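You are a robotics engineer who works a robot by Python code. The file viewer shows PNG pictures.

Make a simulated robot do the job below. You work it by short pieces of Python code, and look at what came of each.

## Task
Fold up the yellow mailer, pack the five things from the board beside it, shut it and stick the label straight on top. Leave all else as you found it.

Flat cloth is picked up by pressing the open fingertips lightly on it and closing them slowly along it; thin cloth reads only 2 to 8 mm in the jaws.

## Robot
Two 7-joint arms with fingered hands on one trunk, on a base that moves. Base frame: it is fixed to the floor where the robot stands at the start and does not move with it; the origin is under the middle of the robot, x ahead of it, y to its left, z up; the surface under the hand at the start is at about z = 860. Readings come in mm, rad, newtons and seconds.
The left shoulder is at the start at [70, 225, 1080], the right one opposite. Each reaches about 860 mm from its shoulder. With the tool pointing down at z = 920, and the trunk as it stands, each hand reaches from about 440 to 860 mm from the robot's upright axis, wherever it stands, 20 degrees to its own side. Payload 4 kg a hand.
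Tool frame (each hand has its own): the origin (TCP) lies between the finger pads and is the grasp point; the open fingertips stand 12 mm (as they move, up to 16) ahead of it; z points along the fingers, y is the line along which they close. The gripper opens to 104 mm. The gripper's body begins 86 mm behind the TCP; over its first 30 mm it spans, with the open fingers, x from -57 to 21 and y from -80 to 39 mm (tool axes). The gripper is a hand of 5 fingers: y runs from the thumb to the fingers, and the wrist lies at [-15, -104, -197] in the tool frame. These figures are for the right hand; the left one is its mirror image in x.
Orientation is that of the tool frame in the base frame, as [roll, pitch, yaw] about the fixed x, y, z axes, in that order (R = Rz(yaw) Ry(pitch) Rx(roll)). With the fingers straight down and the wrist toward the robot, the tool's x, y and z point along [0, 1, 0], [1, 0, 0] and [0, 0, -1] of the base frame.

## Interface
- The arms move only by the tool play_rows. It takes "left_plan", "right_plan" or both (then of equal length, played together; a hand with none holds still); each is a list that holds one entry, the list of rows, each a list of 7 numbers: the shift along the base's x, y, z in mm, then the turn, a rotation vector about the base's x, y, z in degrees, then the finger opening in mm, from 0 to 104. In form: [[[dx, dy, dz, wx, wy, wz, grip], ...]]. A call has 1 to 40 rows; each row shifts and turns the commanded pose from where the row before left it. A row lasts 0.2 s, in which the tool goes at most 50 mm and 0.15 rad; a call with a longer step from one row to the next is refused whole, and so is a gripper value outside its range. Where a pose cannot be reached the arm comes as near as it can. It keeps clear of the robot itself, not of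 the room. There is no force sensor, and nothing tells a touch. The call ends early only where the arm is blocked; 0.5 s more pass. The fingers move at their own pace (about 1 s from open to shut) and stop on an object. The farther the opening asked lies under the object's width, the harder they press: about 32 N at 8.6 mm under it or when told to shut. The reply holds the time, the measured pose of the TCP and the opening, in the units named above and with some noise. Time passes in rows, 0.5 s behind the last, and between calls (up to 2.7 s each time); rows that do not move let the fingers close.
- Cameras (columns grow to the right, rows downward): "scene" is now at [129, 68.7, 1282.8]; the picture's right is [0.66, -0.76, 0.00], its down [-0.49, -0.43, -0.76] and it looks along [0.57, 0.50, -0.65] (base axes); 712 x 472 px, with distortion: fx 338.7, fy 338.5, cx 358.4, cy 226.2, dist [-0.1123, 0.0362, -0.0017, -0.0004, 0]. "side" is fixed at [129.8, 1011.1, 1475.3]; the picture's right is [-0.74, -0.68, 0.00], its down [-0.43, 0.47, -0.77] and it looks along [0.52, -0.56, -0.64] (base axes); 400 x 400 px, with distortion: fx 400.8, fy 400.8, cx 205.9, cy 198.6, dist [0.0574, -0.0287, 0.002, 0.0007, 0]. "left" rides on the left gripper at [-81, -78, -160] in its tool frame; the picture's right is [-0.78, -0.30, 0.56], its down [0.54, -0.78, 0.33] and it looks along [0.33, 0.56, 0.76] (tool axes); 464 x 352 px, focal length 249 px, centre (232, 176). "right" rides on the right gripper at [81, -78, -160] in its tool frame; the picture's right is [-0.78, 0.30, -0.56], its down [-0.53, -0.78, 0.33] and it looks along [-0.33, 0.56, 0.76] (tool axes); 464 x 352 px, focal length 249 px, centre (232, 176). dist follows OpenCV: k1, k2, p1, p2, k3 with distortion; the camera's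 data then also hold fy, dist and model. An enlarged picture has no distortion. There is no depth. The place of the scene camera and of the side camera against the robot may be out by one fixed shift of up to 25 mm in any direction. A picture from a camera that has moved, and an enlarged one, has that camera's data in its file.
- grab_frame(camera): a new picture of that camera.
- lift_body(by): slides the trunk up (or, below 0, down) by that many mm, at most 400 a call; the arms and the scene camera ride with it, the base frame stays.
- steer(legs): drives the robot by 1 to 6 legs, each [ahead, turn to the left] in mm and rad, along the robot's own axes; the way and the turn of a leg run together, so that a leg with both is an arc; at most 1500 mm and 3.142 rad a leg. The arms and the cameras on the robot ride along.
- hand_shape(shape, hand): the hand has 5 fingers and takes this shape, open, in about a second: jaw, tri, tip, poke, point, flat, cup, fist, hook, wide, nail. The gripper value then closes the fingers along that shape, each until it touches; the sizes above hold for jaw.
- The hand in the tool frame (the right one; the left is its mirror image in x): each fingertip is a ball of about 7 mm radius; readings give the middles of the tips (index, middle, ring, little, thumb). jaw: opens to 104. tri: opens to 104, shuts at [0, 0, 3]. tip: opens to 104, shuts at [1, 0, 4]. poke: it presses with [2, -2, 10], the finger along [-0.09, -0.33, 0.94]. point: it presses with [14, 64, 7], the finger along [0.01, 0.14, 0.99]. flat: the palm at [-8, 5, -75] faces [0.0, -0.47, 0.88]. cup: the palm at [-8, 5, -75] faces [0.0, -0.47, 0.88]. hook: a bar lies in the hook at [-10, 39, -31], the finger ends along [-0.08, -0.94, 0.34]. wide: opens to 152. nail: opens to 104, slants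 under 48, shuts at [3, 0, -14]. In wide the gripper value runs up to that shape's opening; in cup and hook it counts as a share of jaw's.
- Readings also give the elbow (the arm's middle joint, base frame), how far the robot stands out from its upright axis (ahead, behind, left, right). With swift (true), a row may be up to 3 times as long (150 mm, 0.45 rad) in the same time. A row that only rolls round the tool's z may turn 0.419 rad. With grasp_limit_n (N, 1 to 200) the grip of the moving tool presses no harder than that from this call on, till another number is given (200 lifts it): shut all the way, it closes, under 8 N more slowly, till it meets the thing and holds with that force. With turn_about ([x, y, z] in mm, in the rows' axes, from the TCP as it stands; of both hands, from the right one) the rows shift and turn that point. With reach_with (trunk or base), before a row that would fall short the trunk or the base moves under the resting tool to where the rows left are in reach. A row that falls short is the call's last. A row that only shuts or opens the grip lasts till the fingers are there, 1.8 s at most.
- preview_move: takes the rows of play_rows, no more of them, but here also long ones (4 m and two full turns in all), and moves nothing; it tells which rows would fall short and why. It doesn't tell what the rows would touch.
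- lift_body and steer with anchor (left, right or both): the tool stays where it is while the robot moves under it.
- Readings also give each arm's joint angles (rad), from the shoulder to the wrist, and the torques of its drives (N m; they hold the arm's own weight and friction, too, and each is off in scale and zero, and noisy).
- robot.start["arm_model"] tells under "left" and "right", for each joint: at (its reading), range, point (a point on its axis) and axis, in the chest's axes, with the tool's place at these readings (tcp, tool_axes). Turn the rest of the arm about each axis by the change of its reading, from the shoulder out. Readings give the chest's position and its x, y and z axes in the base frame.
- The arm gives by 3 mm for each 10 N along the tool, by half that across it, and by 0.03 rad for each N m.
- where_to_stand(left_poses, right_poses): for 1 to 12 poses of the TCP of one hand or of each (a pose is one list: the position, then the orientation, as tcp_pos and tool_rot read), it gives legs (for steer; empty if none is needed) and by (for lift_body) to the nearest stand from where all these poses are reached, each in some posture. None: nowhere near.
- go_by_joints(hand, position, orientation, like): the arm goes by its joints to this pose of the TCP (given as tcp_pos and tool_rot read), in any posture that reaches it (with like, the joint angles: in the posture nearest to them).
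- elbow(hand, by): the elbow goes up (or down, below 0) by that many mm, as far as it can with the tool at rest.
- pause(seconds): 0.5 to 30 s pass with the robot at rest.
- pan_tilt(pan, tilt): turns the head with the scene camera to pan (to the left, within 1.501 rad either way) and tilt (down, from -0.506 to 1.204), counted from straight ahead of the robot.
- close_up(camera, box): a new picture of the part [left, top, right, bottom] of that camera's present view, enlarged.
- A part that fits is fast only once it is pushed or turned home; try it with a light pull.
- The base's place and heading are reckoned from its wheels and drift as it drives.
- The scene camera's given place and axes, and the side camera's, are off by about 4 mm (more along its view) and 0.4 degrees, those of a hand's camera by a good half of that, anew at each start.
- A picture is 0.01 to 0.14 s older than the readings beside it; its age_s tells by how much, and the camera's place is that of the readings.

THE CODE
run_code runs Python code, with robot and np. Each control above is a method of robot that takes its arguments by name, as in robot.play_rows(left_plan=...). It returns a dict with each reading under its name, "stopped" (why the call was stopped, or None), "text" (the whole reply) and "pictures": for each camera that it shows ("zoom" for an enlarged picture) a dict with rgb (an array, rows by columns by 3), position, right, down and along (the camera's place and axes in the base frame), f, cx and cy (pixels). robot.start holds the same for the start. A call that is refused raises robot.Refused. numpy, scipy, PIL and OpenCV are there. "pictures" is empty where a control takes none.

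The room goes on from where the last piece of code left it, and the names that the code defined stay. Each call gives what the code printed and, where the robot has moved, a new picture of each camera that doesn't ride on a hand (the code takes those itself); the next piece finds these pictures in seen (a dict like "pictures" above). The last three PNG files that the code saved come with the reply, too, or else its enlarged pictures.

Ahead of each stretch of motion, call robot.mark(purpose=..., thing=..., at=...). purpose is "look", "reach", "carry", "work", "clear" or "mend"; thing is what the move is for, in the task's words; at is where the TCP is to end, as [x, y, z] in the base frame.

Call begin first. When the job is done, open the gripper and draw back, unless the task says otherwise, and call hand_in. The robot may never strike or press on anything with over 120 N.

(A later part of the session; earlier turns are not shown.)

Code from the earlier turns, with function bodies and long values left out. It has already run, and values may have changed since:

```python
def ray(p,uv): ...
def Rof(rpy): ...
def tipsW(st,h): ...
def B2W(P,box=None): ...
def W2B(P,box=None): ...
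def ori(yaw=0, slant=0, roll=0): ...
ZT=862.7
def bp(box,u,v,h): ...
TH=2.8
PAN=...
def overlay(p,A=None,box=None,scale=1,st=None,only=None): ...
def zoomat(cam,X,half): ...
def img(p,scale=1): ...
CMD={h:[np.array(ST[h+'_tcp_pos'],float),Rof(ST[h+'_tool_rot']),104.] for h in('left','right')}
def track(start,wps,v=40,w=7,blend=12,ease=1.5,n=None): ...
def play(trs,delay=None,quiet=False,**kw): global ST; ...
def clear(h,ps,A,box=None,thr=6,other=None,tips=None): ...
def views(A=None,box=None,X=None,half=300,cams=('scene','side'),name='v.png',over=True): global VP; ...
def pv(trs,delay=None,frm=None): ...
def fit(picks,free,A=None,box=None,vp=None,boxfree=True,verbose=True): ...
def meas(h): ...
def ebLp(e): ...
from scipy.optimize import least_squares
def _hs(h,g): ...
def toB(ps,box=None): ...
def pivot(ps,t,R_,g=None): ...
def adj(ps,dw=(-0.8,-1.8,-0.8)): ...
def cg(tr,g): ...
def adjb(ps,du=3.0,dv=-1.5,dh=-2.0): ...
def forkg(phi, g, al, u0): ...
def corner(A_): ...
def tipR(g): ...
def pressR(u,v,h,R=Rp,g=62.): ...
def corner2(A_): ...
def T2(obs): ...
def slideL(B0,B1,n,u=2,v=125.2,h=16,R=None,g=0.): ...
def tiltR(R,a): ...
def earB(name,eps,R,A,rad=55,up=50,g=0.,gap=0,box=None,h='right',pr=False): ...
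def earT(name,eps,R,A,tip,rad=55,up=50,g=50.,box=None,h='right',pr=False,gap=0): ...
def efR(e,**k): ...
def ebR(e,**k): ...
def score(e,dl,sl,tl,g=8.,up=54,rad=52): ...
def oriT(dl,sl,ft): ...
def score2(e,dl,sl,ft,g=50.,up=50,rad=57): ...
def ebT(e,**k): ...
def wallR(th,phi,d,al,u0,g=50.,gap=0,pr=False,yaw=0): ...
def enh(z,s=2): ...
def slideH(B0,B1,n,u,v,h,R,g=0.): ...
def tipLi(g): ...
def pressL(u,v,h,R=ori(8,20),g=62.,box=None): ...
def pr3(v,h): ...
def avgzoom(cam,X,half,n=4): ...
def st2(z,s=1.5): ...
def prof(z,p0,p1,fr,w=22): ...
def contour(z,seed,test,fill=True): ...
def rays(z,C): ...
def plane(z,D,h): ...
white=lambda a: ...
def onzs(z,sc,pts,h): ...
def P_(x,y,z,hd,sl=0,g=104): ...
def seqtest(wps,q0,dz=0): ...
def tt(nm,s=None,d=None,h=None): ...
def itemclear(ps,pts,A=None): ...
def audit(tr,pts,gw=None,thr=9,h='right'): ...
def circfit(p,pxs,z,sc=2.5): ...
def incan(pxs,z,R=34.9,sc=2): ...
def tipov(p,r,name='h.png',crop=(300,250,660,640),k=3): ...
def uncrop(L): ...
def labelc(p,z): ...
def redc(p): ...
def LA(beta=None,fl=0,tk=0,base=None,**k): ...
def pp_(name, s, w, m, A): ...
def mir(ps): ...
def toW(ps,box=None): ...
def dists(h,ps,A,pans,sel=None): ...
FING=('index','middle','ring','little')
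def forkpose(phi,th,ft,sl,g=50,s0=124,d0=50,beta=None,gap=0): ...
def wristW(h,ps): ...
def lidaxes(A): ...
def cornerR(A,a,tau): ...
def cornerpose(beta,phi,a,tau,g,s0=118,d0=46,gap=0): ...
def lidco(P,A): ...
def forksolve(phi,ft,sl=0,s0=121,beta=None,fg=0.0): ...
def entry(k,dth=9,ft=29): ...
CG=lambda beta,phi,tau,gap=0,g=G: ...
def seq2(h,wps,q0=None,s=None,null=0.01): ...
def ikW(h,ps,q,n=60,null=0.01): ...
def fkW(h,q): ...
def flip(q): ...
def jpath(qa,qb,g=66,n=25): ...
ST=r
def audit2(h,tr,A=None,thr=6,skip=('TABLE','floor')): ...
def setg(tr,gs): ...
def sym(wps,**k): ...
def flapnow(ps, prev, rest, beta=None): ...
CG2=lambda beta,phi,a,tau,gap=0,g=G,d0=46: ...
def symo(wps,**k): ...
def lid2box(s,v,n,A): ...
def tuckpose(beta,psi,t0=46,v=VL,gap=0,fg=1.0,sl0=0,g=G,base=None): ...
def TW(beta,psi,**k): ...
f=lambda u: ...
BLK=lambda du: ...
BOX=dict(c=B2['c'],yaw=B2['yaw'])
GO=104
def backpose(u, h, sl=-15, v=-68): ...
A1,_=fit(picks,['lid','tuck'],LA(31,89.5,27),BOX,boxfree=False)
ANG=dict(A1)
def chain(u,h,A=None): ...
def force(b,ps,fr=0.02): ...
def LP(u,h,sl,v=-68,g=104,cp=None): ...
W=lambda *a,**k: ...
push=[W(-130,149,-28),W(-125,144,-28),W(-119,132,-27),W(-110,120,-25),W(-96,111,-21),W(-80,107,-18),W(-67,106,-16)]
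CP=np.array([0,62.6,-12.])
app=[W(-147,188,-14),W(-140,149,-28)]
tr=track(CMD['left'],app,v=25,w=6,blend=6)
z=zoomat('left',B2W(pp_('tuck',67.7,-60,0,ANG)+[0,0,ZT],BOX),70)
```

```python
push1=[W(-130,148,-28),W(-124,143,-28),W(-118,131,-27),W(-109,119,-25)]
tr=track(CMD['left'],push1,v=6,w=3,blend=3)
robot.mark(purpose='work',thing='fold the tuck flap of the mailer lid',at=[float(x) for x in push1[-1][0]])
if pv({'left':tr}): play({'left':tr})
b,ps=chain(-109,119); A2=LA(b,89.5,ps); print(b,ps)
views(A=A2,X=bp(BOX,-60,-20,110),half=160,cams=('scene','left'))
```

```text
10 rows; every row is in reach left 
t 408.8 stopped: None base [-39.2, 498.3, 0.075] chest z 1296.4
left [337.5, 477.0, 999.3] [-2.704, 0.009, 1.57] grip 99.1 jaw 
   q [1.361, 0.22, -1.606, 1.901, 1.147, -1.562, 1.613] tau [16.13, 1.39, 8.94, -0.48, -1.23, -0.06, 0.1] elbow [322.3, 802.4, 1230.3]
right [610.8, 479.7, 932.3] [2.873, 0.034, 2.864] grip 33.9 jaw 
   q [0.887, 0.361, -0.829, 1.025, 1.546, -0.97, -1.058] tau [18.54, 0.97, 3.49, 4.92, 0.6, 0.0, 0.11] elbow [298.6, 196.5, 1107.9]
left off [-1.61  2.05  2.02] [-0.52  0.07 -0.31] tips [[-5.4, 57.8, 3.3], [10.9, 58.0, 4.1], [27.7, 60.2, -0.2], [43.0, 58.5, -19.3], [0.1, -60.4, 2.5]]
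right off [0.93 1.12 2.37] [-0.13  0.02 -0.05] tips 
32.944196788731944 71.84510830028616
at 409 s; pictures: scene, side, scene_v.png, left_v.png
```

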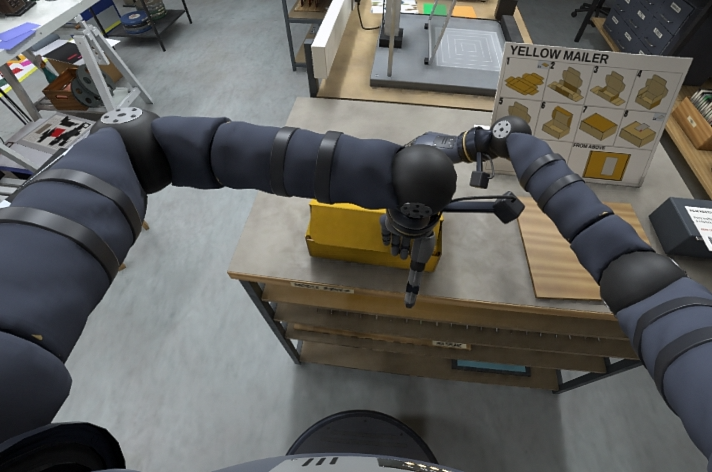

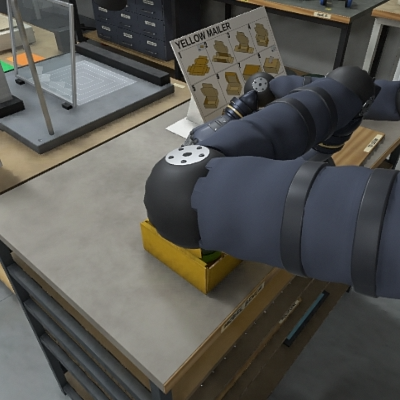

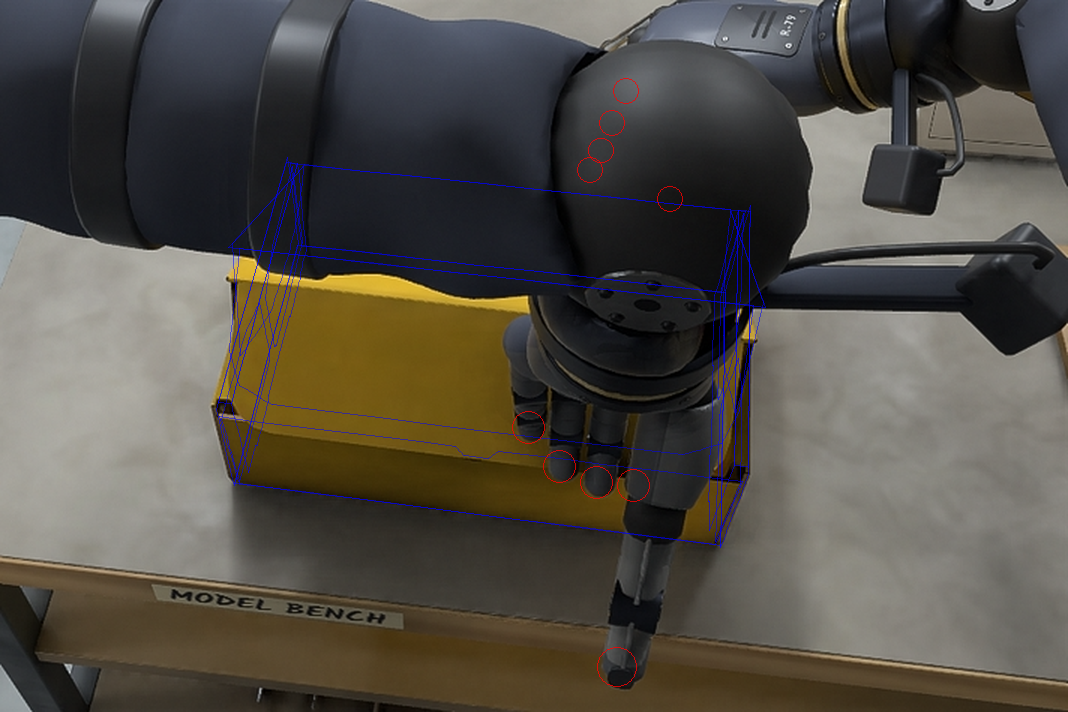

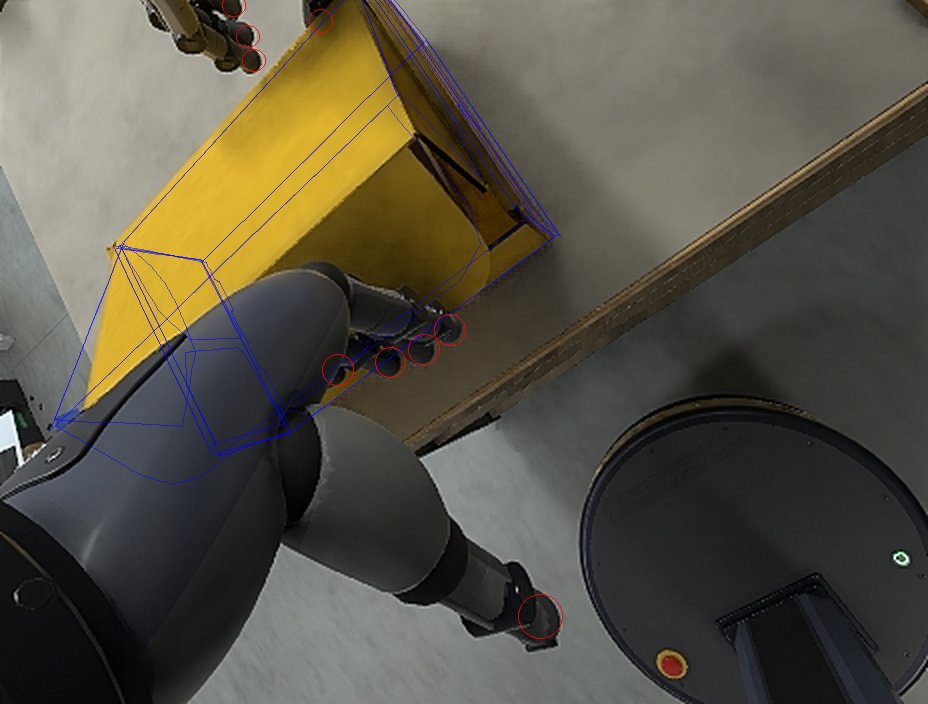

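```python
picks=[('scene',(227,278),'lid',(322.3,118)),('scene',(757,341),'lid',(322.3,-118)),('left',(415,135),'lid',(322.3,-118)),('left',(486,189),'flR',(293.3,-181.4)),('scene',(262,426),'tuck',(390,91)),('left',(489,275),'tuck',(383,-107)),('left',(556,236),'floor',(-84.3,-130)),('scene',(234,483),'floor',(-84.3,130)),('scene',(720,545),'floor',(-84.3,-130))]
A2,B2=fit(picks,['lid','tuck'],LA(26,89.5,60),BOX,boxfree=True)
print('beta',180-A2['back']-A2['lid'],'edge',pp_('tuck',67.7,-60,0,A2))
print('tips',[ (W2B(t,B2)-[0,0,ZT]).round(1) for t in tipsW(ST,'left')])
z=zoomat('left',B2W(pp_('tuck',57.7,-80,0,A2)+[0,0,ZT],B2),70); overlay(z,A2,B2,2,ST,only=['tuck','lid','front']).save('z.png')
z=zoomat('scene',B2W(pp_('tuck',57.7,0,0,A2)+[0,0,ZT],B2),95); overlay(z,A2,B2,1.5,ST,only=['tuck','lid','front']).save('z2.png')
robot.grab_frame(camera='right'); p=robot.grab_frame(camera='right')['pictures']['right']; overlay(p,A2,B2,2,ST).save('z3.png')
```

```text
box [510.11 545.57] 0.13 {'lid': 59.9, 'tuck': 53.3} res mm [1.89 2.47 2.87 0.98 1.92 2.38 1.58 2.91 0.28]
beta 28.1235758423134 edge [-124.62  -60.    120.82]
tips [array([-121.8,  -74. ,  109.2]), array([-121.9,  -57.7,  108.2]), array([-118.1,  -40.9,  111. ]), array([-111.5,  -25.4,  128.9]), array([-228.5,  -67.7,  159.9])]
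at 409 s; pictures: z.png, z2.png, z3.png
```

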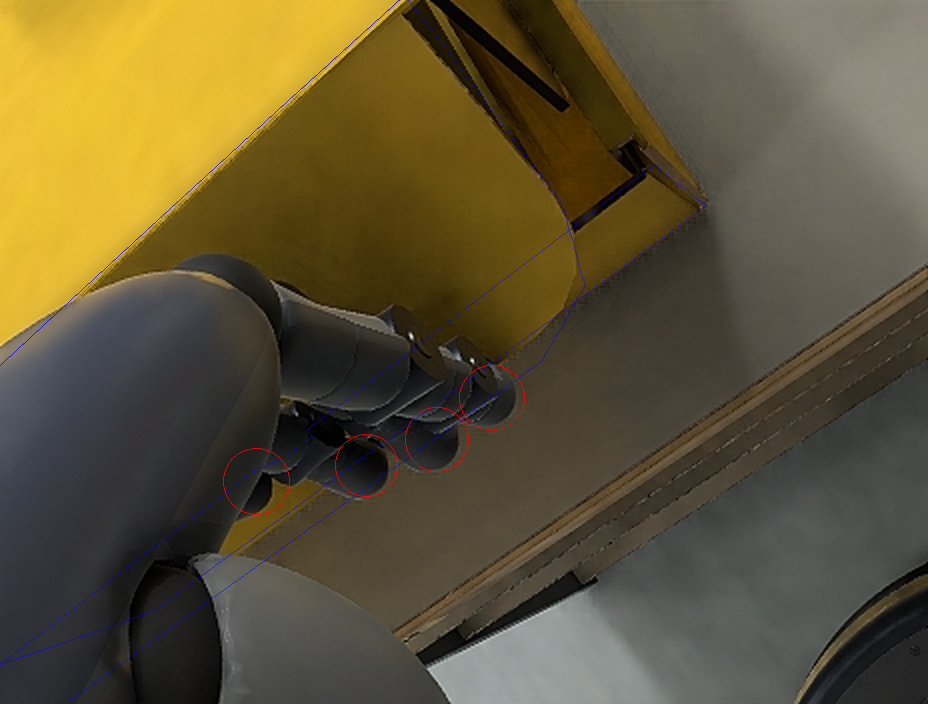

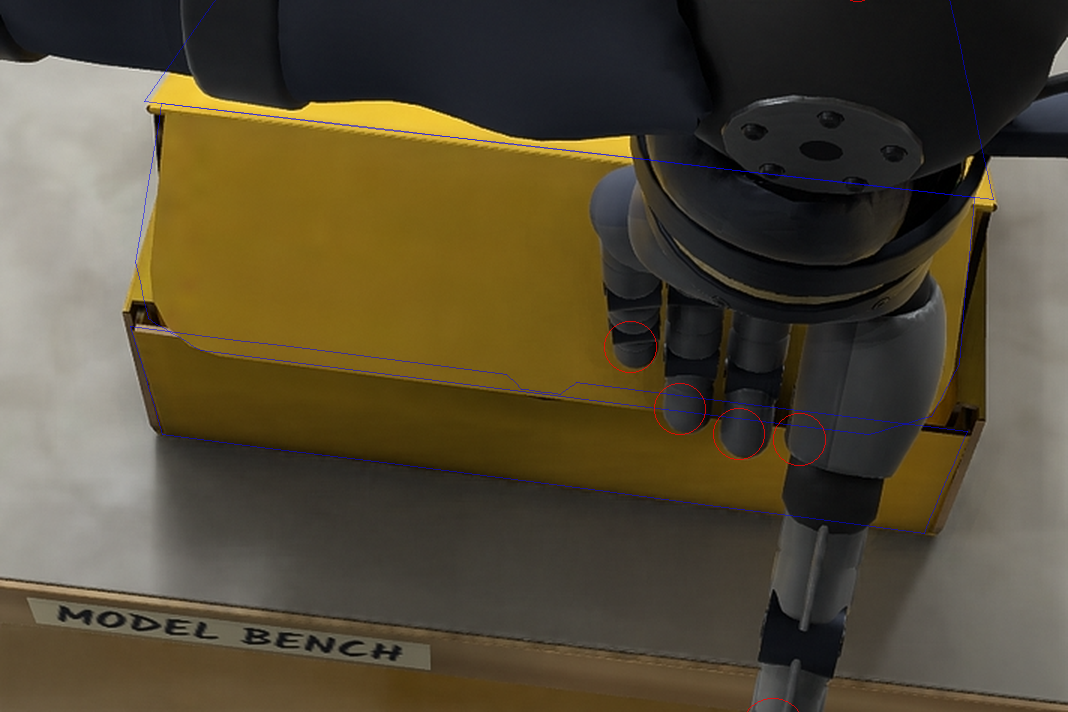

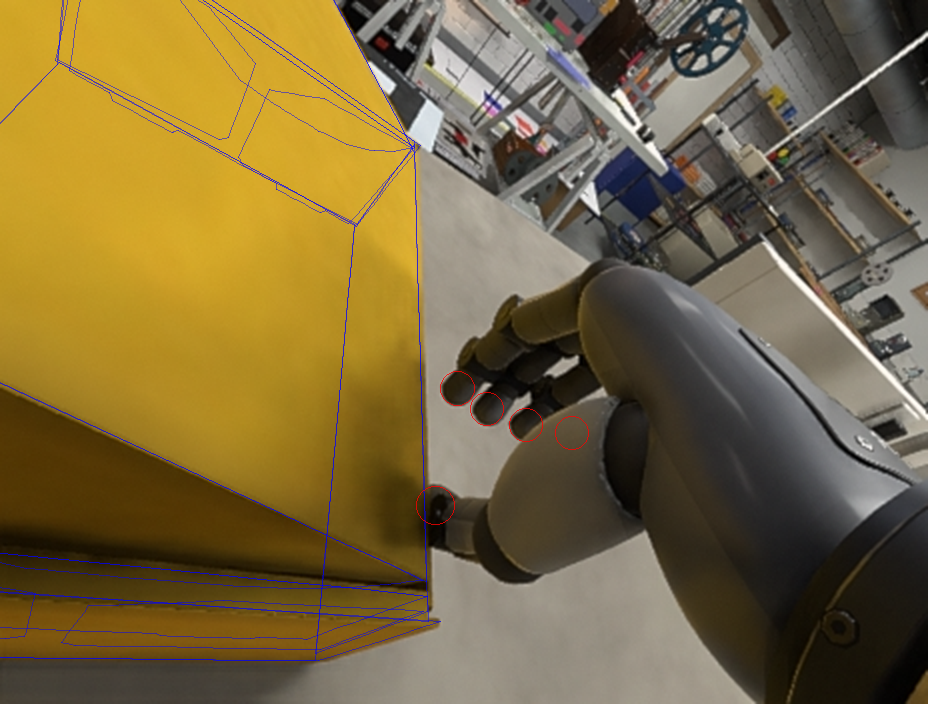

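```python
zl=zoomat('left',B2W(pp_('tuck',57.7,-80,0,A2)+[0,0,ZT],B2),70); zs=zoomat('scene',B2W(pp_('tuck',57.7,0,0,A2)+[0,0,ZT],B2),95)
vp={'l':(zl,2),'s':(zs,1.5),'r':(p,2)}
PAN['tuck']=PAN['tuck'][:3]+([(322.3,113),(368,113),(376.4,111.3),(383.6,106.6),(388.3,99.4),(390,91),(390,-91),(388.3,-99.4),(383.6,-106.6),(376.4,-111.3),(368,-113),(322.3,-113)],)
picks=[('l',(577,272),'tuck',(383.6,-106.6),-TH),('l',(535,335),'tuck',(390,-91),-TH),('l',(403,14),'tuck',(323.5,-113),-TH),('l',(566,107),'flR',(293.3,-181.4)),('l',(706,203),'floor',(-85.8,-130),-TH),
 ('s',(149,109),'lid',(322.3,119)),('s',(995,207),'lid',(322.3,-119)),('s',(215,351),'tuck',(390,91),-TH),('s',(162,434),'floor',(-85.8,130),-TH),('s',(935,535),'floor',(-85.8,-130),-TH),('s',(124,312),'outL',(-85.8,202.5)),('s',(985,421),'outR',(-85.8,-202.5))]
A3,B3=fit(picks,['lid','tuck'],A2,B2,vp=vp,boxfree=True)
print('beta',180-A3['back']-A3['lid'],'edge',pp_('tuck',67.7,-60,0,A3))
print('tips',[ (W2B(t,B3)-[0,0,ZT]).round(1) for t in tipsW(ST,'left')])
ms=meas('left') if False else (np.array(ST['left_tcp_pos']),Rof(ST['left_tool_rot']),104)
for n in FING: print(n,dists('left',toB(ms,B3),A3,['tuck'],(n,)))
zl2=avgzoom('left',B2W(pp_('tuck',64,-80,0,A3)+[0,0,ZT],B3),40); enh(zl2['rgb']) if False else None
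im=overlay(zl2,A3,B3,2,ST,only=['tuck']); im.point(lambda x:int(255*(x/255)**0.6)).save('z.png')
overlay(zs,A3,B3,1.5,ST,only=['tuck','lid','front']).save('z2.png')
```

```text
box [511.49 546.04] -0.04 {'lid': 60.7, 'tuck': 67.4} res mm [1.65 1.97 1.75 0.94 3.38 2.96 0.88 1.23 4.14 1.01 0.77 3.35]
beta 27.34983537684161 edge [-116.18  -60.    104.04]
tips [array([-123. ,  -74.8,  109.2]), array([-123.1,  -58.5,  108.2]), array([-119.3,  -41.7,  111. ]), array([-112.8,  -26.2,  128.9]), array([-229.7,  -68.8,  159.9])]
index (-1.1324187337273042, 'tuck', 'indextip')
middle (-1.2911516304879687, 'tuck', 'middletip')
ring (-0.5413769733160851, 'tuck', 'ringtip')
little (9.662025663999216, 'tuck', 'littletip')
at 409 s; pictures: z.png, z2.png
```

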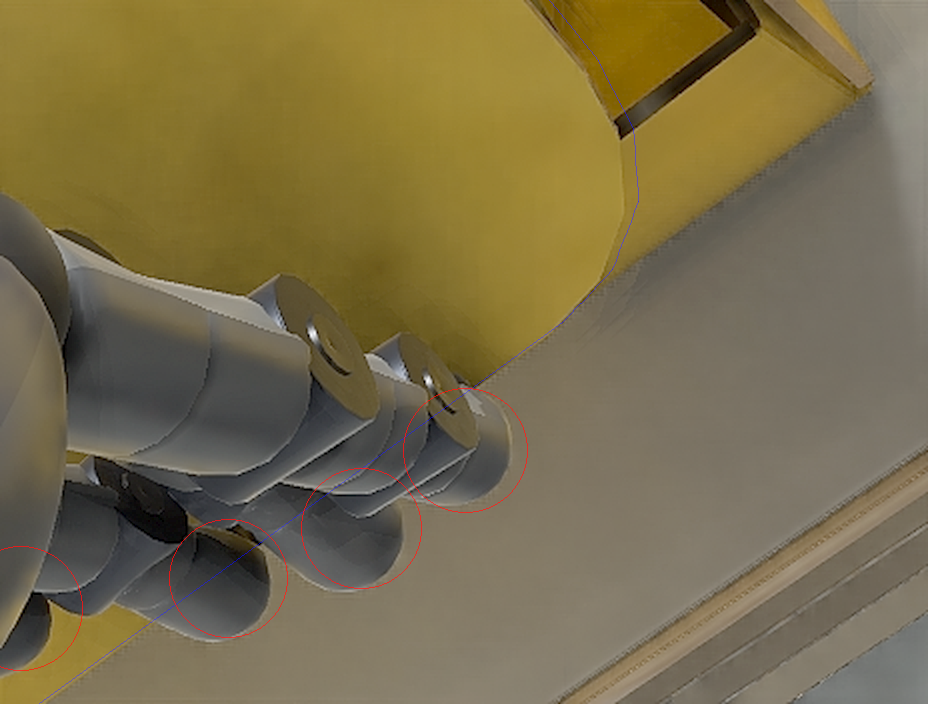

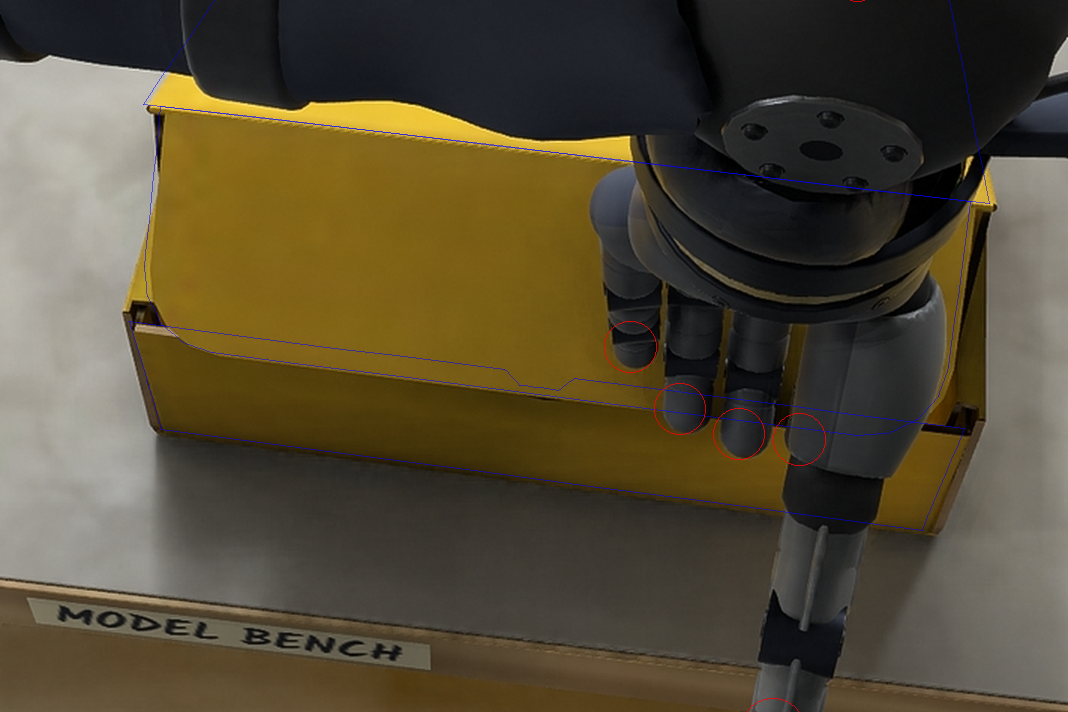

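```python
Rl=Rof(ST['left_tool_rot']); pl=np.array(ST['left_tcp_pos'])
def toolpt(p,px,sc,x):
    d=Rl.T@ray(p,np.array(px)/sc).ravel(); o=Rl.T@(p['position']-pl); return o+d*(x-o[0])/d[0]
for nm,px,xs in(('pip',(325,345),(-13,-14.5)),('dip',(437,388),(-12,-13.5)),('tip',(456,452),(-5.4,-7))):
    for x in xs: print(nm,toolpt(zl2,px,2,x).round(1))
for h in ('left','right'): print({k:v for k,v in ST.items() if k.startswith(h)})
```

```text
pip [-13.   46.7 -35.2]
pip [-14.5  44.  -38. ]
dip [-12.   54.  -12.6]
dip [-13.5  51.1 -15.9]
tip [-5.4 56.3  0.7]
tip [-7.  53.4 -2.8]
{'left_tcp_pos': [337.5, 477.0, 999.3], 'left_tool_rot': [-2.704, 0.009, 1.57], 'left_grip_width': 99.1, 'left_shape': 'jaw', 'left_fingertips': [[-5.4, 57.8, 3.3], [10.9, 58.0, 4.1], [27.7, 60.2, -0.2], [43.0, 58.5, -19.3], [0.1, -60.4, 2.5]], 'left_joint angles': [1.361, 0.22, -1.606, 1.901, 1.147, -1.562, 1.613], 'left_joint torques': [16.13, 1.39, 8.94, -0.48, -1.23, -0.06, 0.1], 'left_elbow': [322.3, 802.4, 1230.3], "left joints allow a turn about the tool's z of": [3.84, -1.92]}
{'right_tcp_pos': [610.8, 479.7, 932.3], 'right_tool_rot': [2.873, 0.034, 2.864], 'right_grip_width': 33.9, 'right_shape': 'jaw', 'right_fingertips': [[6.4, 23.1, 4.1], [-9.7, 22.8, 4.1], [-28.0, 24.2, -0.1], [-43.4, 25.9, -11.9], [-0.9, -24.3, 2.9]], 'right_joint angles': [0.887, 0.361, -0.829, 1.025, 1.546, -0.97, -1.058], 'right_joint torques': [18.54, 0.97, 3.49, 4.92, 0.6, 0.0, 0.11], 'right_elbow': [298.6, 196.5, 1107.9]}
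at 409 s; pictures: none, as the robot has not moved
```

```python
from scipy.interpolate import interp1d
import math
HG=np.array([81.7,72.0]); L1,L2=164.5,67.7
SEG=[((45.5,-37),(52.6,-14),7.2),((52.6,-14),(57.9,3.7),6.4),((46,-40),(54.6,-17.5),7.2),((54.6,-17.5),(60,0),6.4),((30,-80),(45.5,-37),8.3),((53,-36),(58.5,-19.3),6.2)]
def hand2d(u,h,sl,cp=(62.6,-12)):
    c,s=math.cos(math.radians(sl)),math.sin(math.radians(sl)); f=lambda y,z:(u+(y-cp[0])*c+(z-cp[1])*s,h+(y-cp[0])*s-(z-cp[1])*c)
    return [(f(*a),f(*b),r) for a,b,r in SEG]
def sim2(path,st,par,n=60,verbose=False):
    # st: beta,psi,rest psi, lid rest ; par: mu,kl,Mf,Mt
    mu,kl,Mf,Mp=par; b,ps,pr,br,fl=st; kc=4.0; ft={}; log=[]; path=np.array(path,float)
    d=np.r_[0,np.cumsum(np.maximum(np.hypot(*np.diff(path[:,:2],axis=0).T),np.abs(np.diff(path[:,2]))*0.7))]; ss=np.linspace(0,d[-1],int(d[-1]*4)+2); P=interp1d(d,path,axis=0)(ss)
    kt=Mp/36.; prev=None
    for q in P:
        S=hand2d(*q)
        for it in range(n):
            br_,tr_=math.radians(b),math.radians(b-ps); cx,cy=HG[0]-L1*math.cos(br_),HG[1]+L1*math.sin(br_); dx,dy=-math.cos(tr_),math.sin(tr_); ex,ey=cx+(L2-1.4)*dx,cy+(L2-1.4)*dy
            Ml=Mt=Fx=Fy=0; cur={}
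            for i,((ax,ay),(bx,by),r) in enumerate(S):
                vx,vy=bx-ax,by-ay; t=min(1,max(0,((ex-ax)*vx+(ey-ay)*vy)/(vx*vx+vy*vy))); px,py=ax+t*vx,ay+t*vy; qx,qy=ex,ey; t2=L2-1.4
                tt=min(L2-1.4,max(0,(bx-cx)*dx+(by-cy)*dy)); 
                if math.hypot(cx+tt*dx-bx,cy+tt*dy-by)<math.hypot(qx-px,qy-py): px,py,qx,qy,t,t2=bx,by,cx+tt*dx,cy+tt*dy,1,tt
                D=math.hypot(qx-px,qy-py); pen=r+1.4-D
                if pen>0:
                    nx,ny=(qx-px)/D,(qy-py)/D; N=kc*pen; f=0
                    if prev is not None:
                        (ax0,ay0),(bx0,by0),_=prev[0][i]; c0x,c0y,d0x,d0y=prev[1]
                        sx=(qx-(c0x+t2*d0x))-(px-(ax0+t*(bx0-ax0))); sy=(qy-(c0y+t2*d0y))-(py-(ay0+t*(by0-ay0)))
                        f=ft.get(i,0)-kc*(sx*-ny+sy*nx); f=max(-mu*N,min(mu*N,f))
                    cur[i]=f; fx,fy=N*nx-f*ny,N*ny+f*nx; Fx+=fx;Fy+=fy
                    Ml+=(fx*(qy-HG[1])+fy*(HG[0]-qx))/1e3; Mt+=(fx*(cy-qy)-fy*(cx-qx))/1e3
            ft=cur; prev=(S,(cx,cy,dx,dy))
            el=min(36,ps-pr); pr=ps-el
            gl=Ml-kl*(b-br); gl=0 if abs(gl)<Mf else gl-math.copysign(Mf,gl)
            b+=max(-.02,min(.02,gl*0.06)); ps+=max(-.1,min(.1,(Mt-kt*el)*0.8))
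        log.append((q[0],q[1],b,ps,ex,ey,math.hypot(Fx,Fy),math.degrees(math.atan2(-Fy,Fx))))
    return np.array(log),(b,ps,pr,br,fl)
p1=[(-139,150.4,-28),(-131,149.5,-28),(-126,145,-28),(-120,133,-27),(-112.5,121,-25)]
import time;t0=time.time()
for mu in(0.05,0.15,0.3,0.6):
  for kl,Mf,bias in((0.0063,0.1,1),(0.0063,0.15,0),(0.0063,0.3,0),(0.02,0.3,0),(0.0063,0.8,0)):
    lg,st=sim2(p1,(26.7,24.8,24.8,26.7+bias*Mf/kl,0),(mu,kl,Mf,0.23)); print(mu,kl,Mf,bias,'end',lg[-1,2:].round(1),'max beta',lg[:,2].max().round(1),'maxF',lg[:,6].max().round(1))
print(time.time()-t0)
```

```text
0.05 0.0063 0.1 1 end [  32.2   67.4 -111.6  121.4    4.6   14.6] max beta 32.2 maxF 5.2
0.05 0.0063 0.15 0 end [  15.8   34.7 -139.3   95.4    1.3   68.2] max beta 26.8 maxF 3.7
0.05 0.0063 0.3 0 end [  18.2   43.  -134.7   95.5    2.2   62.3] max beta 26.7 maxF 3.6
0.05 0.02 0.3 0 end [  20.1   49.  -130.8   96.4    2.9   58.2] max beta 26.7 maxF 3.6
0.05 0.0063 0.8 0 end [  26.7   65.4 -117.   104.5    3.6   50.4] max beta 26.7 maxF 3.6
0.15 0.0063 0.1 1 end [  32.2   67.5 -111.6  121.5    4.7   13.4] max beta 32.3 maxF 5.2
0.15 0.0063 0.15 0 end [  31.6   67.4 -112.2  119.3    5.     8. ] max beta 31.6 maxF 5.9
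0.15 0.0063 0.3 0 end [  31.4   67.2 -112.4  119.     5.8    1. ] max beta 31.4 maxF 6.8
0.15 0.02 0.3 0 end [  31.    67.5 -112.6  117.3    5.6    1.8] max beta 31.0 maxF 6.9
0.15 0.0063 0.8 0 end [  26.7   65.3 -117.   104.5    3.6   54.4] max beta 26.7 maxF 8.5
0.3 0.0063 0.1 1 end [  31.7   67.6 -112.   119.4    4.3   17.5] max beta 31.7 maxF 5.1
0.3 0.0063 0.15 0 end [  31.6   67.4 -112.2  119.3    5.     8. ] max beta 31.6 maxF 5.9
0.3 0.0063 0.3 0 end [  31.5   67.2 -112.4  119.2    5.8    0.8] max beta 31.5 maxF 6.8
0.3 0.02 0.3 0 end [  31.4   67.1 -112.5  119.1    6.2   -1.7] max beta 31.4 maxF 7.2
0.3 0.0063 0.8 0 end [  30.9   67.  -113.   117.3    7.5   -8.4] max beta 30.9 maxF 12.0
0.6 0.0063 0.1 1 end [  31.7   67.6 -112.   119.4    4.3   17.5] max beta 31.7 maxF 5.1
0.6 0.0063 0.15 0 end [  31.6   67.4 -112.2  119.3    5.     8. ] max beta 31.6 maxF 5.9
0.6 0.0063 0.3 0 end [  31.5   67.2 -112.4  119.2    5.8    0.8] max beta 31.5 maxF 6.8
0.6 0.02 0.3 0 end [  31.4   67.1 -112.5  119.1    6.2   -1.7] max beta 31.4 maxF 7.2
0.6 0.0063 0.8 0 end [  31.1   66.5 -113.1  118.7    8.9  -12.6] max beta 31.1 maxF 12.0
5.646385192871094
at 409 s; pictures: none, as the robot has not moved
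```

```python
def tip2cp(u,h,sl,cp=(62.6,-12),tp=(57.9,3.7)):
    c,s=math.cos(math.radians(sl)),math.sin(math.radians(sl)); y,z=cp[0]-tp[0],cp[1]-tp[1]; return (u+y*c+z*s,h+y*s-z*c,sl)
print(hand2d(*p1[-1])[1][1])
SEG0=list(SEG); SEG1=[SEG0[0],SEG0[1],((43.6,-40),(52.2,-17.5),7.2),((52.2,-17.5),(57.3,0),6.4),SEG0[4]]
paths={'a':[(-123,108.5,-25),(-126,105,-18),(-122,96,-12),(-112,87,-8),(-101,83,-8),(-90,82.5,-8),(-79,82.5,-8),(-78.5,62,-8)],
'b':[(-123,108.5,-25),(-129,107,-18),(-127,97,-10),(-115,86,-6),(-101,83,-6),(-90,82.5,-6),(-79,82.5,-6),(-78.5,62,-6)]}
pars={'H1':((0.15,0.0063,0.8,0.23),26.7),'H1b':((0.2,0.0063,0.5,0.23),26.7),'soft':((0.15,0.0063,0.1,0.23),43),'softmu':((0.5,0.0063,0.1,0.23),43),'mid':((0.1,0.0063,0.25,0.23),26.7)}
for pn,pa in paths.items():
  for k,(par,br) in pars.items():
    SEG=SEG1; lg,st=sim2([tip2cp(*x) for x in pa],(27,64.5,29,br,0),par); i=np.argmin(np.abs(lg[:,4]+88))
    print(pn,k,'at wall',lg[i,2:].round(1),'end',lg[-1,2:].round(1),'beta',lg[:,2].min().round(1),lg[:,2].max().round(1),'maxF',lg[:,6].max().round(1))
```

```text
(-123.39475330840123, 108.75727357370589)
a H1 at wall [ 27.   96.7 -87.9  84.5   3.9  -7.1] end [ 27.  109.9 -73.1  80.9   3.4   6.2] beta 27.0 27.0 maxF 7.1
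a H1b at wall [ 27.3  96.6 -87.9  85.3   4.   -9.7] end [ 27.3 109.8 -73.1  81.6   3.4   8.8] beta 27.0 27.3 maxF 6.9
a soft at wall [  34.2   64.2 -111.8  131.2    4.5    9.7] end [  37.    32.1 -115.7  176.8    0.     0. ] beta 26.7 37.0 maxF 4.9
a softmu at wall [ 25.4  96.9 -87.9  79.7   3.6   3.9] end [ 26.  110.  -73.1  78.2   3.5  21.7] beta 24.1 27.0 maxF 4.7
a mid at wall [ 31.1  95.2 -88.1  97.4   4.4 -12.8] end [ 31.7 106.9 -75.2  94.2   3.5  -5.4] beta 27.0 31.7 maxF 5.9
b H1 at wall [ 27.3  96.5 -88.   85.5   4.   -9. ] end [ 27.3 109.2 -73.9  81.9   3.3   5. ] beta 27.0 27.3 maxF 9.2
b H1b at wall [ 29.9  95.8 -87.9  93.6   5.  -21.7] end [ 29.9 107.4 -75.2  89.3   3.4  -2.6] beta 27.0 29.9 maxF 7.4
b soft at wall [  27.    65.3 -116.9  105.5    4.2   17.8] end [  35.8   29.3 -117.6  175.7    0.     0. ] beta 26.1 35.8 maxF 4.4
b softmu at wall [ 25.4  96.9 -87.9  79.7   3.6   3.9] end [ 26.1 109.5 -73.7  78.4   3.4  19.7] beta 23.1 27.0 maxF 4.7
b mid at wall [ 31.4  95.2 -88.   98.3   4.5 -12.6] end [ 32.6 104.9 -77.1  97.4   3.5  -7. ] beta 27.0 32.6 maxF 6.0
at 409 s; pictures: none, as the robot has not moved
```

```python
paths={'c':[(-123,108.5,-25),(-126,106,-24),(-122,97,-23),(-112,88,-21),(-101,83.5,-18),(-90,82.5,-16),(-79,82.5,-14),(-78.5,62,-10)],
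'd':[(-123,108.5,-25),(-124.5,104,-24),(-119,95,-22),(-111,88,-20),(-101,83.5,-17),(-90,82.5,-15),(-79,82.5,-13),(-78.5,62,-10)],
'e':[(-123,108.5,-25),(-128,107,-25),(-126,98,-25),(-114,87,-22),(-101,83,-18),(-90,82.5,-16),(-79,82.5,-14),(-78.5,62,-10)]}
pars['lowmu']=((0.05,0.0063,0.15,0.23),26.7); pars['lowmu2']=((0.08,0.0063,0.4,0.23),26.7)
for pn,pa in paths.items():
  for k,(par,br) in pars.items():
    SEG=SEG1; lg,st=sim2([tip2cp(*x) for x in pa],(27,64.5,29,br,0),par); i=np.argmin(np.abs(lg[:,4]+88))
    print(pn,k,'at wall',lg[i,2:].round(1),'end',lg[-1,2:].round(1),'beta',lg[:,2].min().round(1),lg[:,2].max().round(1),'maxF',lg[:,6].max().round(1))
```

```text
c H1 at wall [ 27.   96.6 -88.   84.5   3.7   1.9] end [ 27.  110.5 -72.4  80.8   3.4   8. ] beta 27.0 27.0 maxF 5.2
c H1b at wall [ 27.   96.6 -88.   84.5   3.7  -0.9] end [ 27.  110.5 -72.4  80.8   3.4  10.7] beta 27.0 27.0 maxF 5.3
c soft at wall [ 28.9  96.1 -88.   90.5   3.6   5.2] end [ 33.8 106.3 -74.9 100.3   3.1   7.3] beta 26.6 33.8 maxF 4.5
c softmu at wall [ 25.5  96.9 -88.   79.9   3.6   4. ] end [ 25.8 110.6 -72.5  77.5   3.6  23.2] beta 24.4 27.0 maxF 4.7
c mid at wall [ 27.   96.6 -88.   84.4   3.6   4.9] end [ 27.  110.5 -72.4  80.7   3.4   5.4] beta 27.0 27.0 maxF 5.1
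c lowmu at wall [  26.7   65.1 -117.3  104.6    3.5   31.2] end [  -5.7   29.3 -136.4   17.9    2.7  122.3] beta -5.7 26.7 maxF 3.5
c lowmu2 at wall [ 27.   96.6 -88.   84.5   3.6   5.9] end [ 27.  110.5 -72.4  80.8   3.4   4.1] beta 27.0 27.0 maxF 5.1
d H1 at wall [ 27.   96.6 -88.   84.5   3.7   1.1] end [ 27.  110.5 -72.4  80.8   3.4   8. ] beta 27.0 27.0 maxF 4.7
d H1b at wall [ 27.   96.6 -88.   84.5   3.7  -1.7] end [ 27.  110.5 -72.4  80.8   3.4  10.8] beta 27.0 27.0 maxF 4.7
d soft at wall [ 28.8  96.1 -88.1  90.    3.6   5.1] end [ 33.7 106.3 -74.9 100.    3.2   4.8] beta 26.6 33.7 maxF 4.4
d softmu at wall [ 25.5  96.9 -88.   79.9   3.6   4. ] end [ 25.8 110.6 -72.5  77.6   3.6  23.7] beta 24.6 27.0 maxF 4.7
d mid at wall [ 27.   96.6 -88.   84.4   3.6   4. ] end [ 27.  110.5 -72.4  80.7   3.4   5.4] beta 27.0 27.0 maxF 4.8
d lowmu at wall [  26.7   65.1 -117.3  104.6    3.5   31.2] end [  -5.7   29.3 -136.4   17.9    2.7  122.3] beta -5.7 26.7 maxF 3.5
d lowmu2 at wall [ 27.   96.6 -88.   84.5   3.6   5.1] end [ 27.  110.5 -72.4  80.8   3.4   4.2] beta 27.0 27.0 maxF 4.9
e H1 at wall [ 27.   96.6 -88.   84.5   3.7   1.3] end [ 27.  110.5 -72.4  80.8   3.4   8. ] beta 27.0 27.0 maxF 5.5
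e H1b at wall [ 27.   96.6 -88.   84.5   3.7  -1.5] end [ 27.  110.5 -72.4  80.8   3.4  10.7] beta 27.0 27.0 maxF 5.8
e soft at wall [ 29.6  95.8 -88.1  92.5   3.7   5.5] end [ 34.6 106.  -74.8 102.5   3.1  18.2] beta 26.5 34.6 maxF 4.7
e softmu at wall [ 25.4  96.8 -88.   79.7   3.6   4. ] end [ 25.8 110.6 -72.5  77.5   3.6  23.3] beta 23.7 27.0 maxF 4.7
e mid at wall [ 27.   96.6 -88.   84.4   3.6   4.5] end [ 27.  110.5 -72.4  80.7   3.4   5.4] beta 27.0 27.0 maxF 5.3
e lowmu at wall [  26.7   65.1 -117.3  104.6    3.5   31.2] end [  -5.7   29.3 -136.4   17.9    2.7  122.3] beta -5.7 26.7 maxF 3.5
e lowmu2 at wall [ 27.   96.6 -88.   84.5   3.6   5.4] end [ 27.  110.5 -72.4  80.8   3.4   4.1] beta 27.0 27.0 maxF 5.2
at 409 s; pictures: none, as the robot has not moved
```

```python
BOX=dict(c=np.array([511.2,545.6]),yaw=np.radians(0.0)); ANG=dict(A3); PAN_=None
TP=np.array([2.7,57.9,3.7])
def LT(u,h,sl,hd=5,v=-68,g=104,off=(-0.5,2,1.8)):
    R=ori(hd,sl); ps=toW((np.array([u,v,h])-R@TP,R,g)); return (ps[0]-np.array(off),ps[1],g)
cur=toB((np.array(ST['left_tcp_pos']),Rof(ST['left_tool_rot']),104)); print(cur[0]+cur[1]@TP)
wp=[LT(-126,106,-24,4,v=-66),LT(-122,97,-23,5,v=-66),LT(-112,88,-21,v=-66),LT(-101,83.5,-18,v=-66)]
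tr=track(CMD['left'],wp,v=5,w=3,blend=2)
for ps in tr: q=toB(ps); print((q[0]+q[1]@TP).round(1),end=' ')
robot.mark(purpose='work',thing='fold the tuck flap of the mailer lid',at=[float(x) for x in wp[-1][0]])
if pv({'left':tr}): play({'left':tr})
A2=LA(27,89.5,91)
views(A=A2,X=bp(BOX,-70,0,100),half=115,cams=('scene','left'))
z=zoomat('side',bp(BOX,-70,100,90),110); overlay(z,A2,BOX,1.78,ST).save('z.png')
```

```text
[-122.82  -66.19  108.69]
[-122.2  -67.8  106.2] [-124.5  -67.9  104.4] [-124.1  -68.   101.1] [-122.3  -68.    97.2] [-119.9  -68.    93.8] [-116.7  -68.    90.8] [-113.4  -68.    87.9] [-109.8  -68.    85.5] [-105.7  -68.    83.8] [-101.9  -68.    82.3] [-100.5  -68.    81.7] 11 rows; every row is in reach left 
t 411.6 stopped: None base [-39.2, 498.3, 0.075] chest z 1296.4
left [354.4, 472.7, 965.5] [-2.832, 0.003, 1.655] grip 103.9 jaw 
   q [1.321, 0.187, -1.684, 1.881, 0.958, -1.552, 1.745] tau [16.63, 0.96, 9.68, -0.57, -1.71, -0.08, 0.05] elbow [318.5, 793.3, 1212.4]
right [610.8, 479.9, 932.6] [2.874, 0.031, 2.867] grip 34.2 jaw 
   q [0.887, 0.36, -0.829, 1.023, 1.548, -0.972, -1.059] tau [17.92, 1.39, 3.09, 4.91, 0.68, -0.25, 0.16] elbow [299.8, 197.5, 1109.4]
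left off [-2.82  2.49 -0.31] [-0.15 -0.28 -0.18] tips [[-6.1, 58.8, 3.5], [11.4, 59.1, 4.3], [27.7, 60.2, -0.2], [43.0, 58.5, -19.3], [0.1, -60.4, 2.5]]
right off [0.93 1.32 2.67] [-0.14  0.2   0.12] tips
at 412 s; pictures: scene, side, scene_v.png, left_v.png, z.png
```

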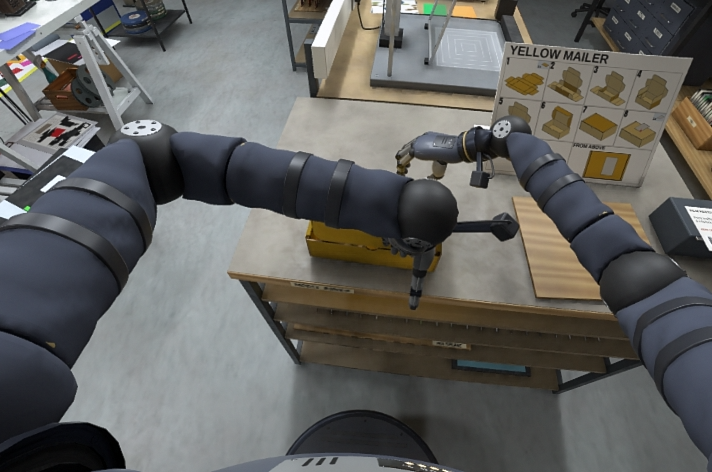

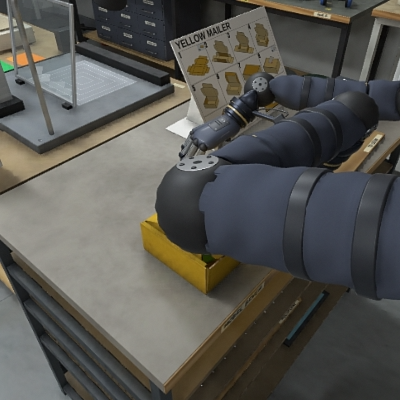

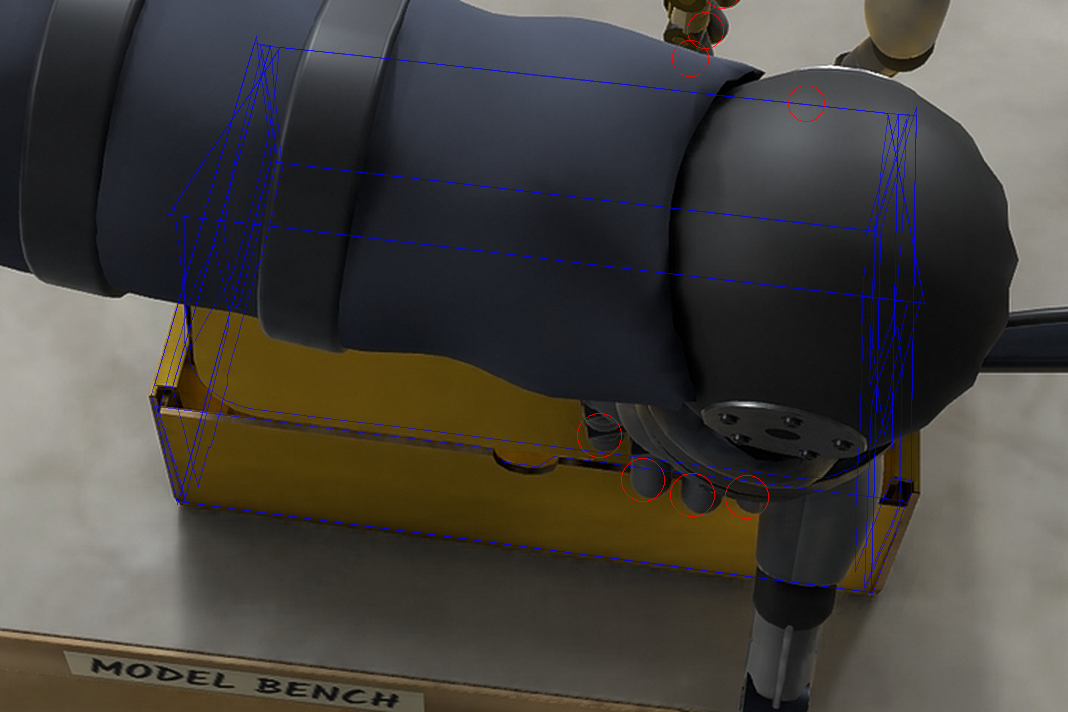

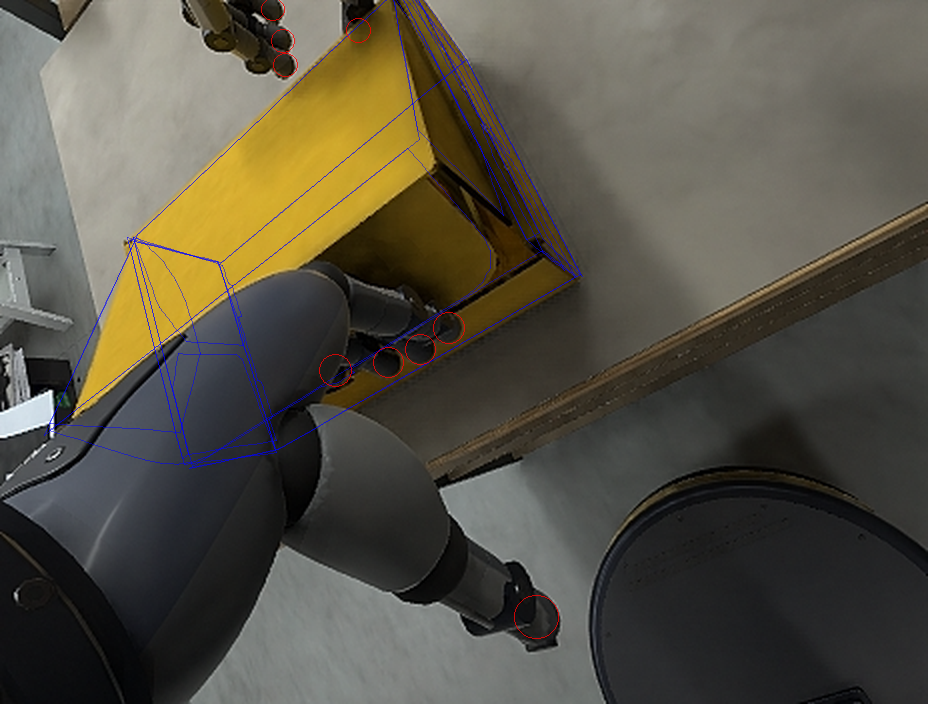

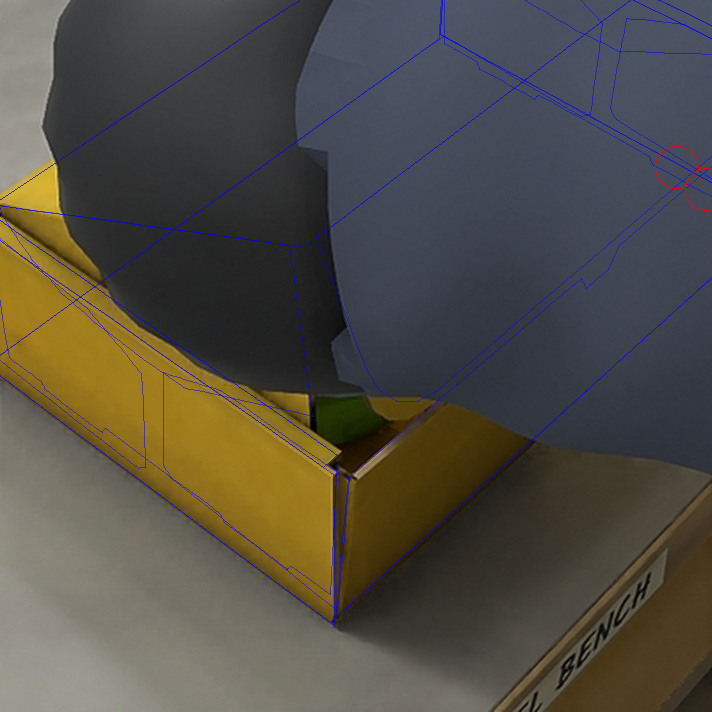

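```python
picks=[('left',(437,166),'lid',(322.3,-119))]
A2,_=fit(picks,['lid'],LA(24,89.5,91),BOX,boxfree=False); b=180-A2['back']-A2['lid']; print(b)
print('tips',[ (W2B(t,BOX)-[0,0,ZT]).round(1) for t in tipsW(ST,'left')])
ms=toB((np.array(ST['left_tcp_pos']),Rof(ST['left_tool_rot']),104))
for ps in range(80,100,3): A=LA(b,89.5,ps); print(ps,pp_('tuck',67.7,0,0,A).round(1),dists('left',ms,A,['tuck'],FING))
gam=lambda im,g=0.55: im.point(lambda x:int(255*(x/255)**g))
zl=avgzoom('left',bp(BOX,-85,-100,85),50); gam(img(zl,2)).save('z.png')
zs=avgzoom('scene',bp(BOX,-88,60,75),55); gam(img(zs,1.5)).save('z2.png')
zd=avgzoom('side',bp(BOX,-88,90,75),65); gam(img(zd,2)).save('z3.png')
```

```text
box [511.2 545.6] 0.0 {'lid': 64.9} res mm [2.3]
23.099650357689356
tips [array([-101.5,  -74.4,   81.6]), array([-103. ,  -57. ,   80.7]), array([-101.9,  -40.5,   84.6]), array([-99. , -24.9, 103.2]), array([-214.9,  -77.7,  118.8])]
80 [-106.5    0.    79.9] (-8.502541269576401, 'tuck', 'indextip')
83 [-103.5    0.    78. ] (-8.226670987510346, 'tuck', 'indextip')
86 [-100.4    0.    76.3] (-5.234568995922143, 'tuck', 'indextip')
89 [-97.2   0.   74.8] (-1.9044852057104116, 'tuck', 'indextip')
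92 [-93.9   0.   73.4] (1.4077948299478784, 'tuck', 'indextip')
95 [-90.6   0.   72.2] (4.693192381708732, 'tuck', 'indextip')
98 [-87.2   0.   71.2] (7.942702403248026, 'tuck', 'indextip')
at 412 s; pictures: z.png, z2.png, z3.png
```

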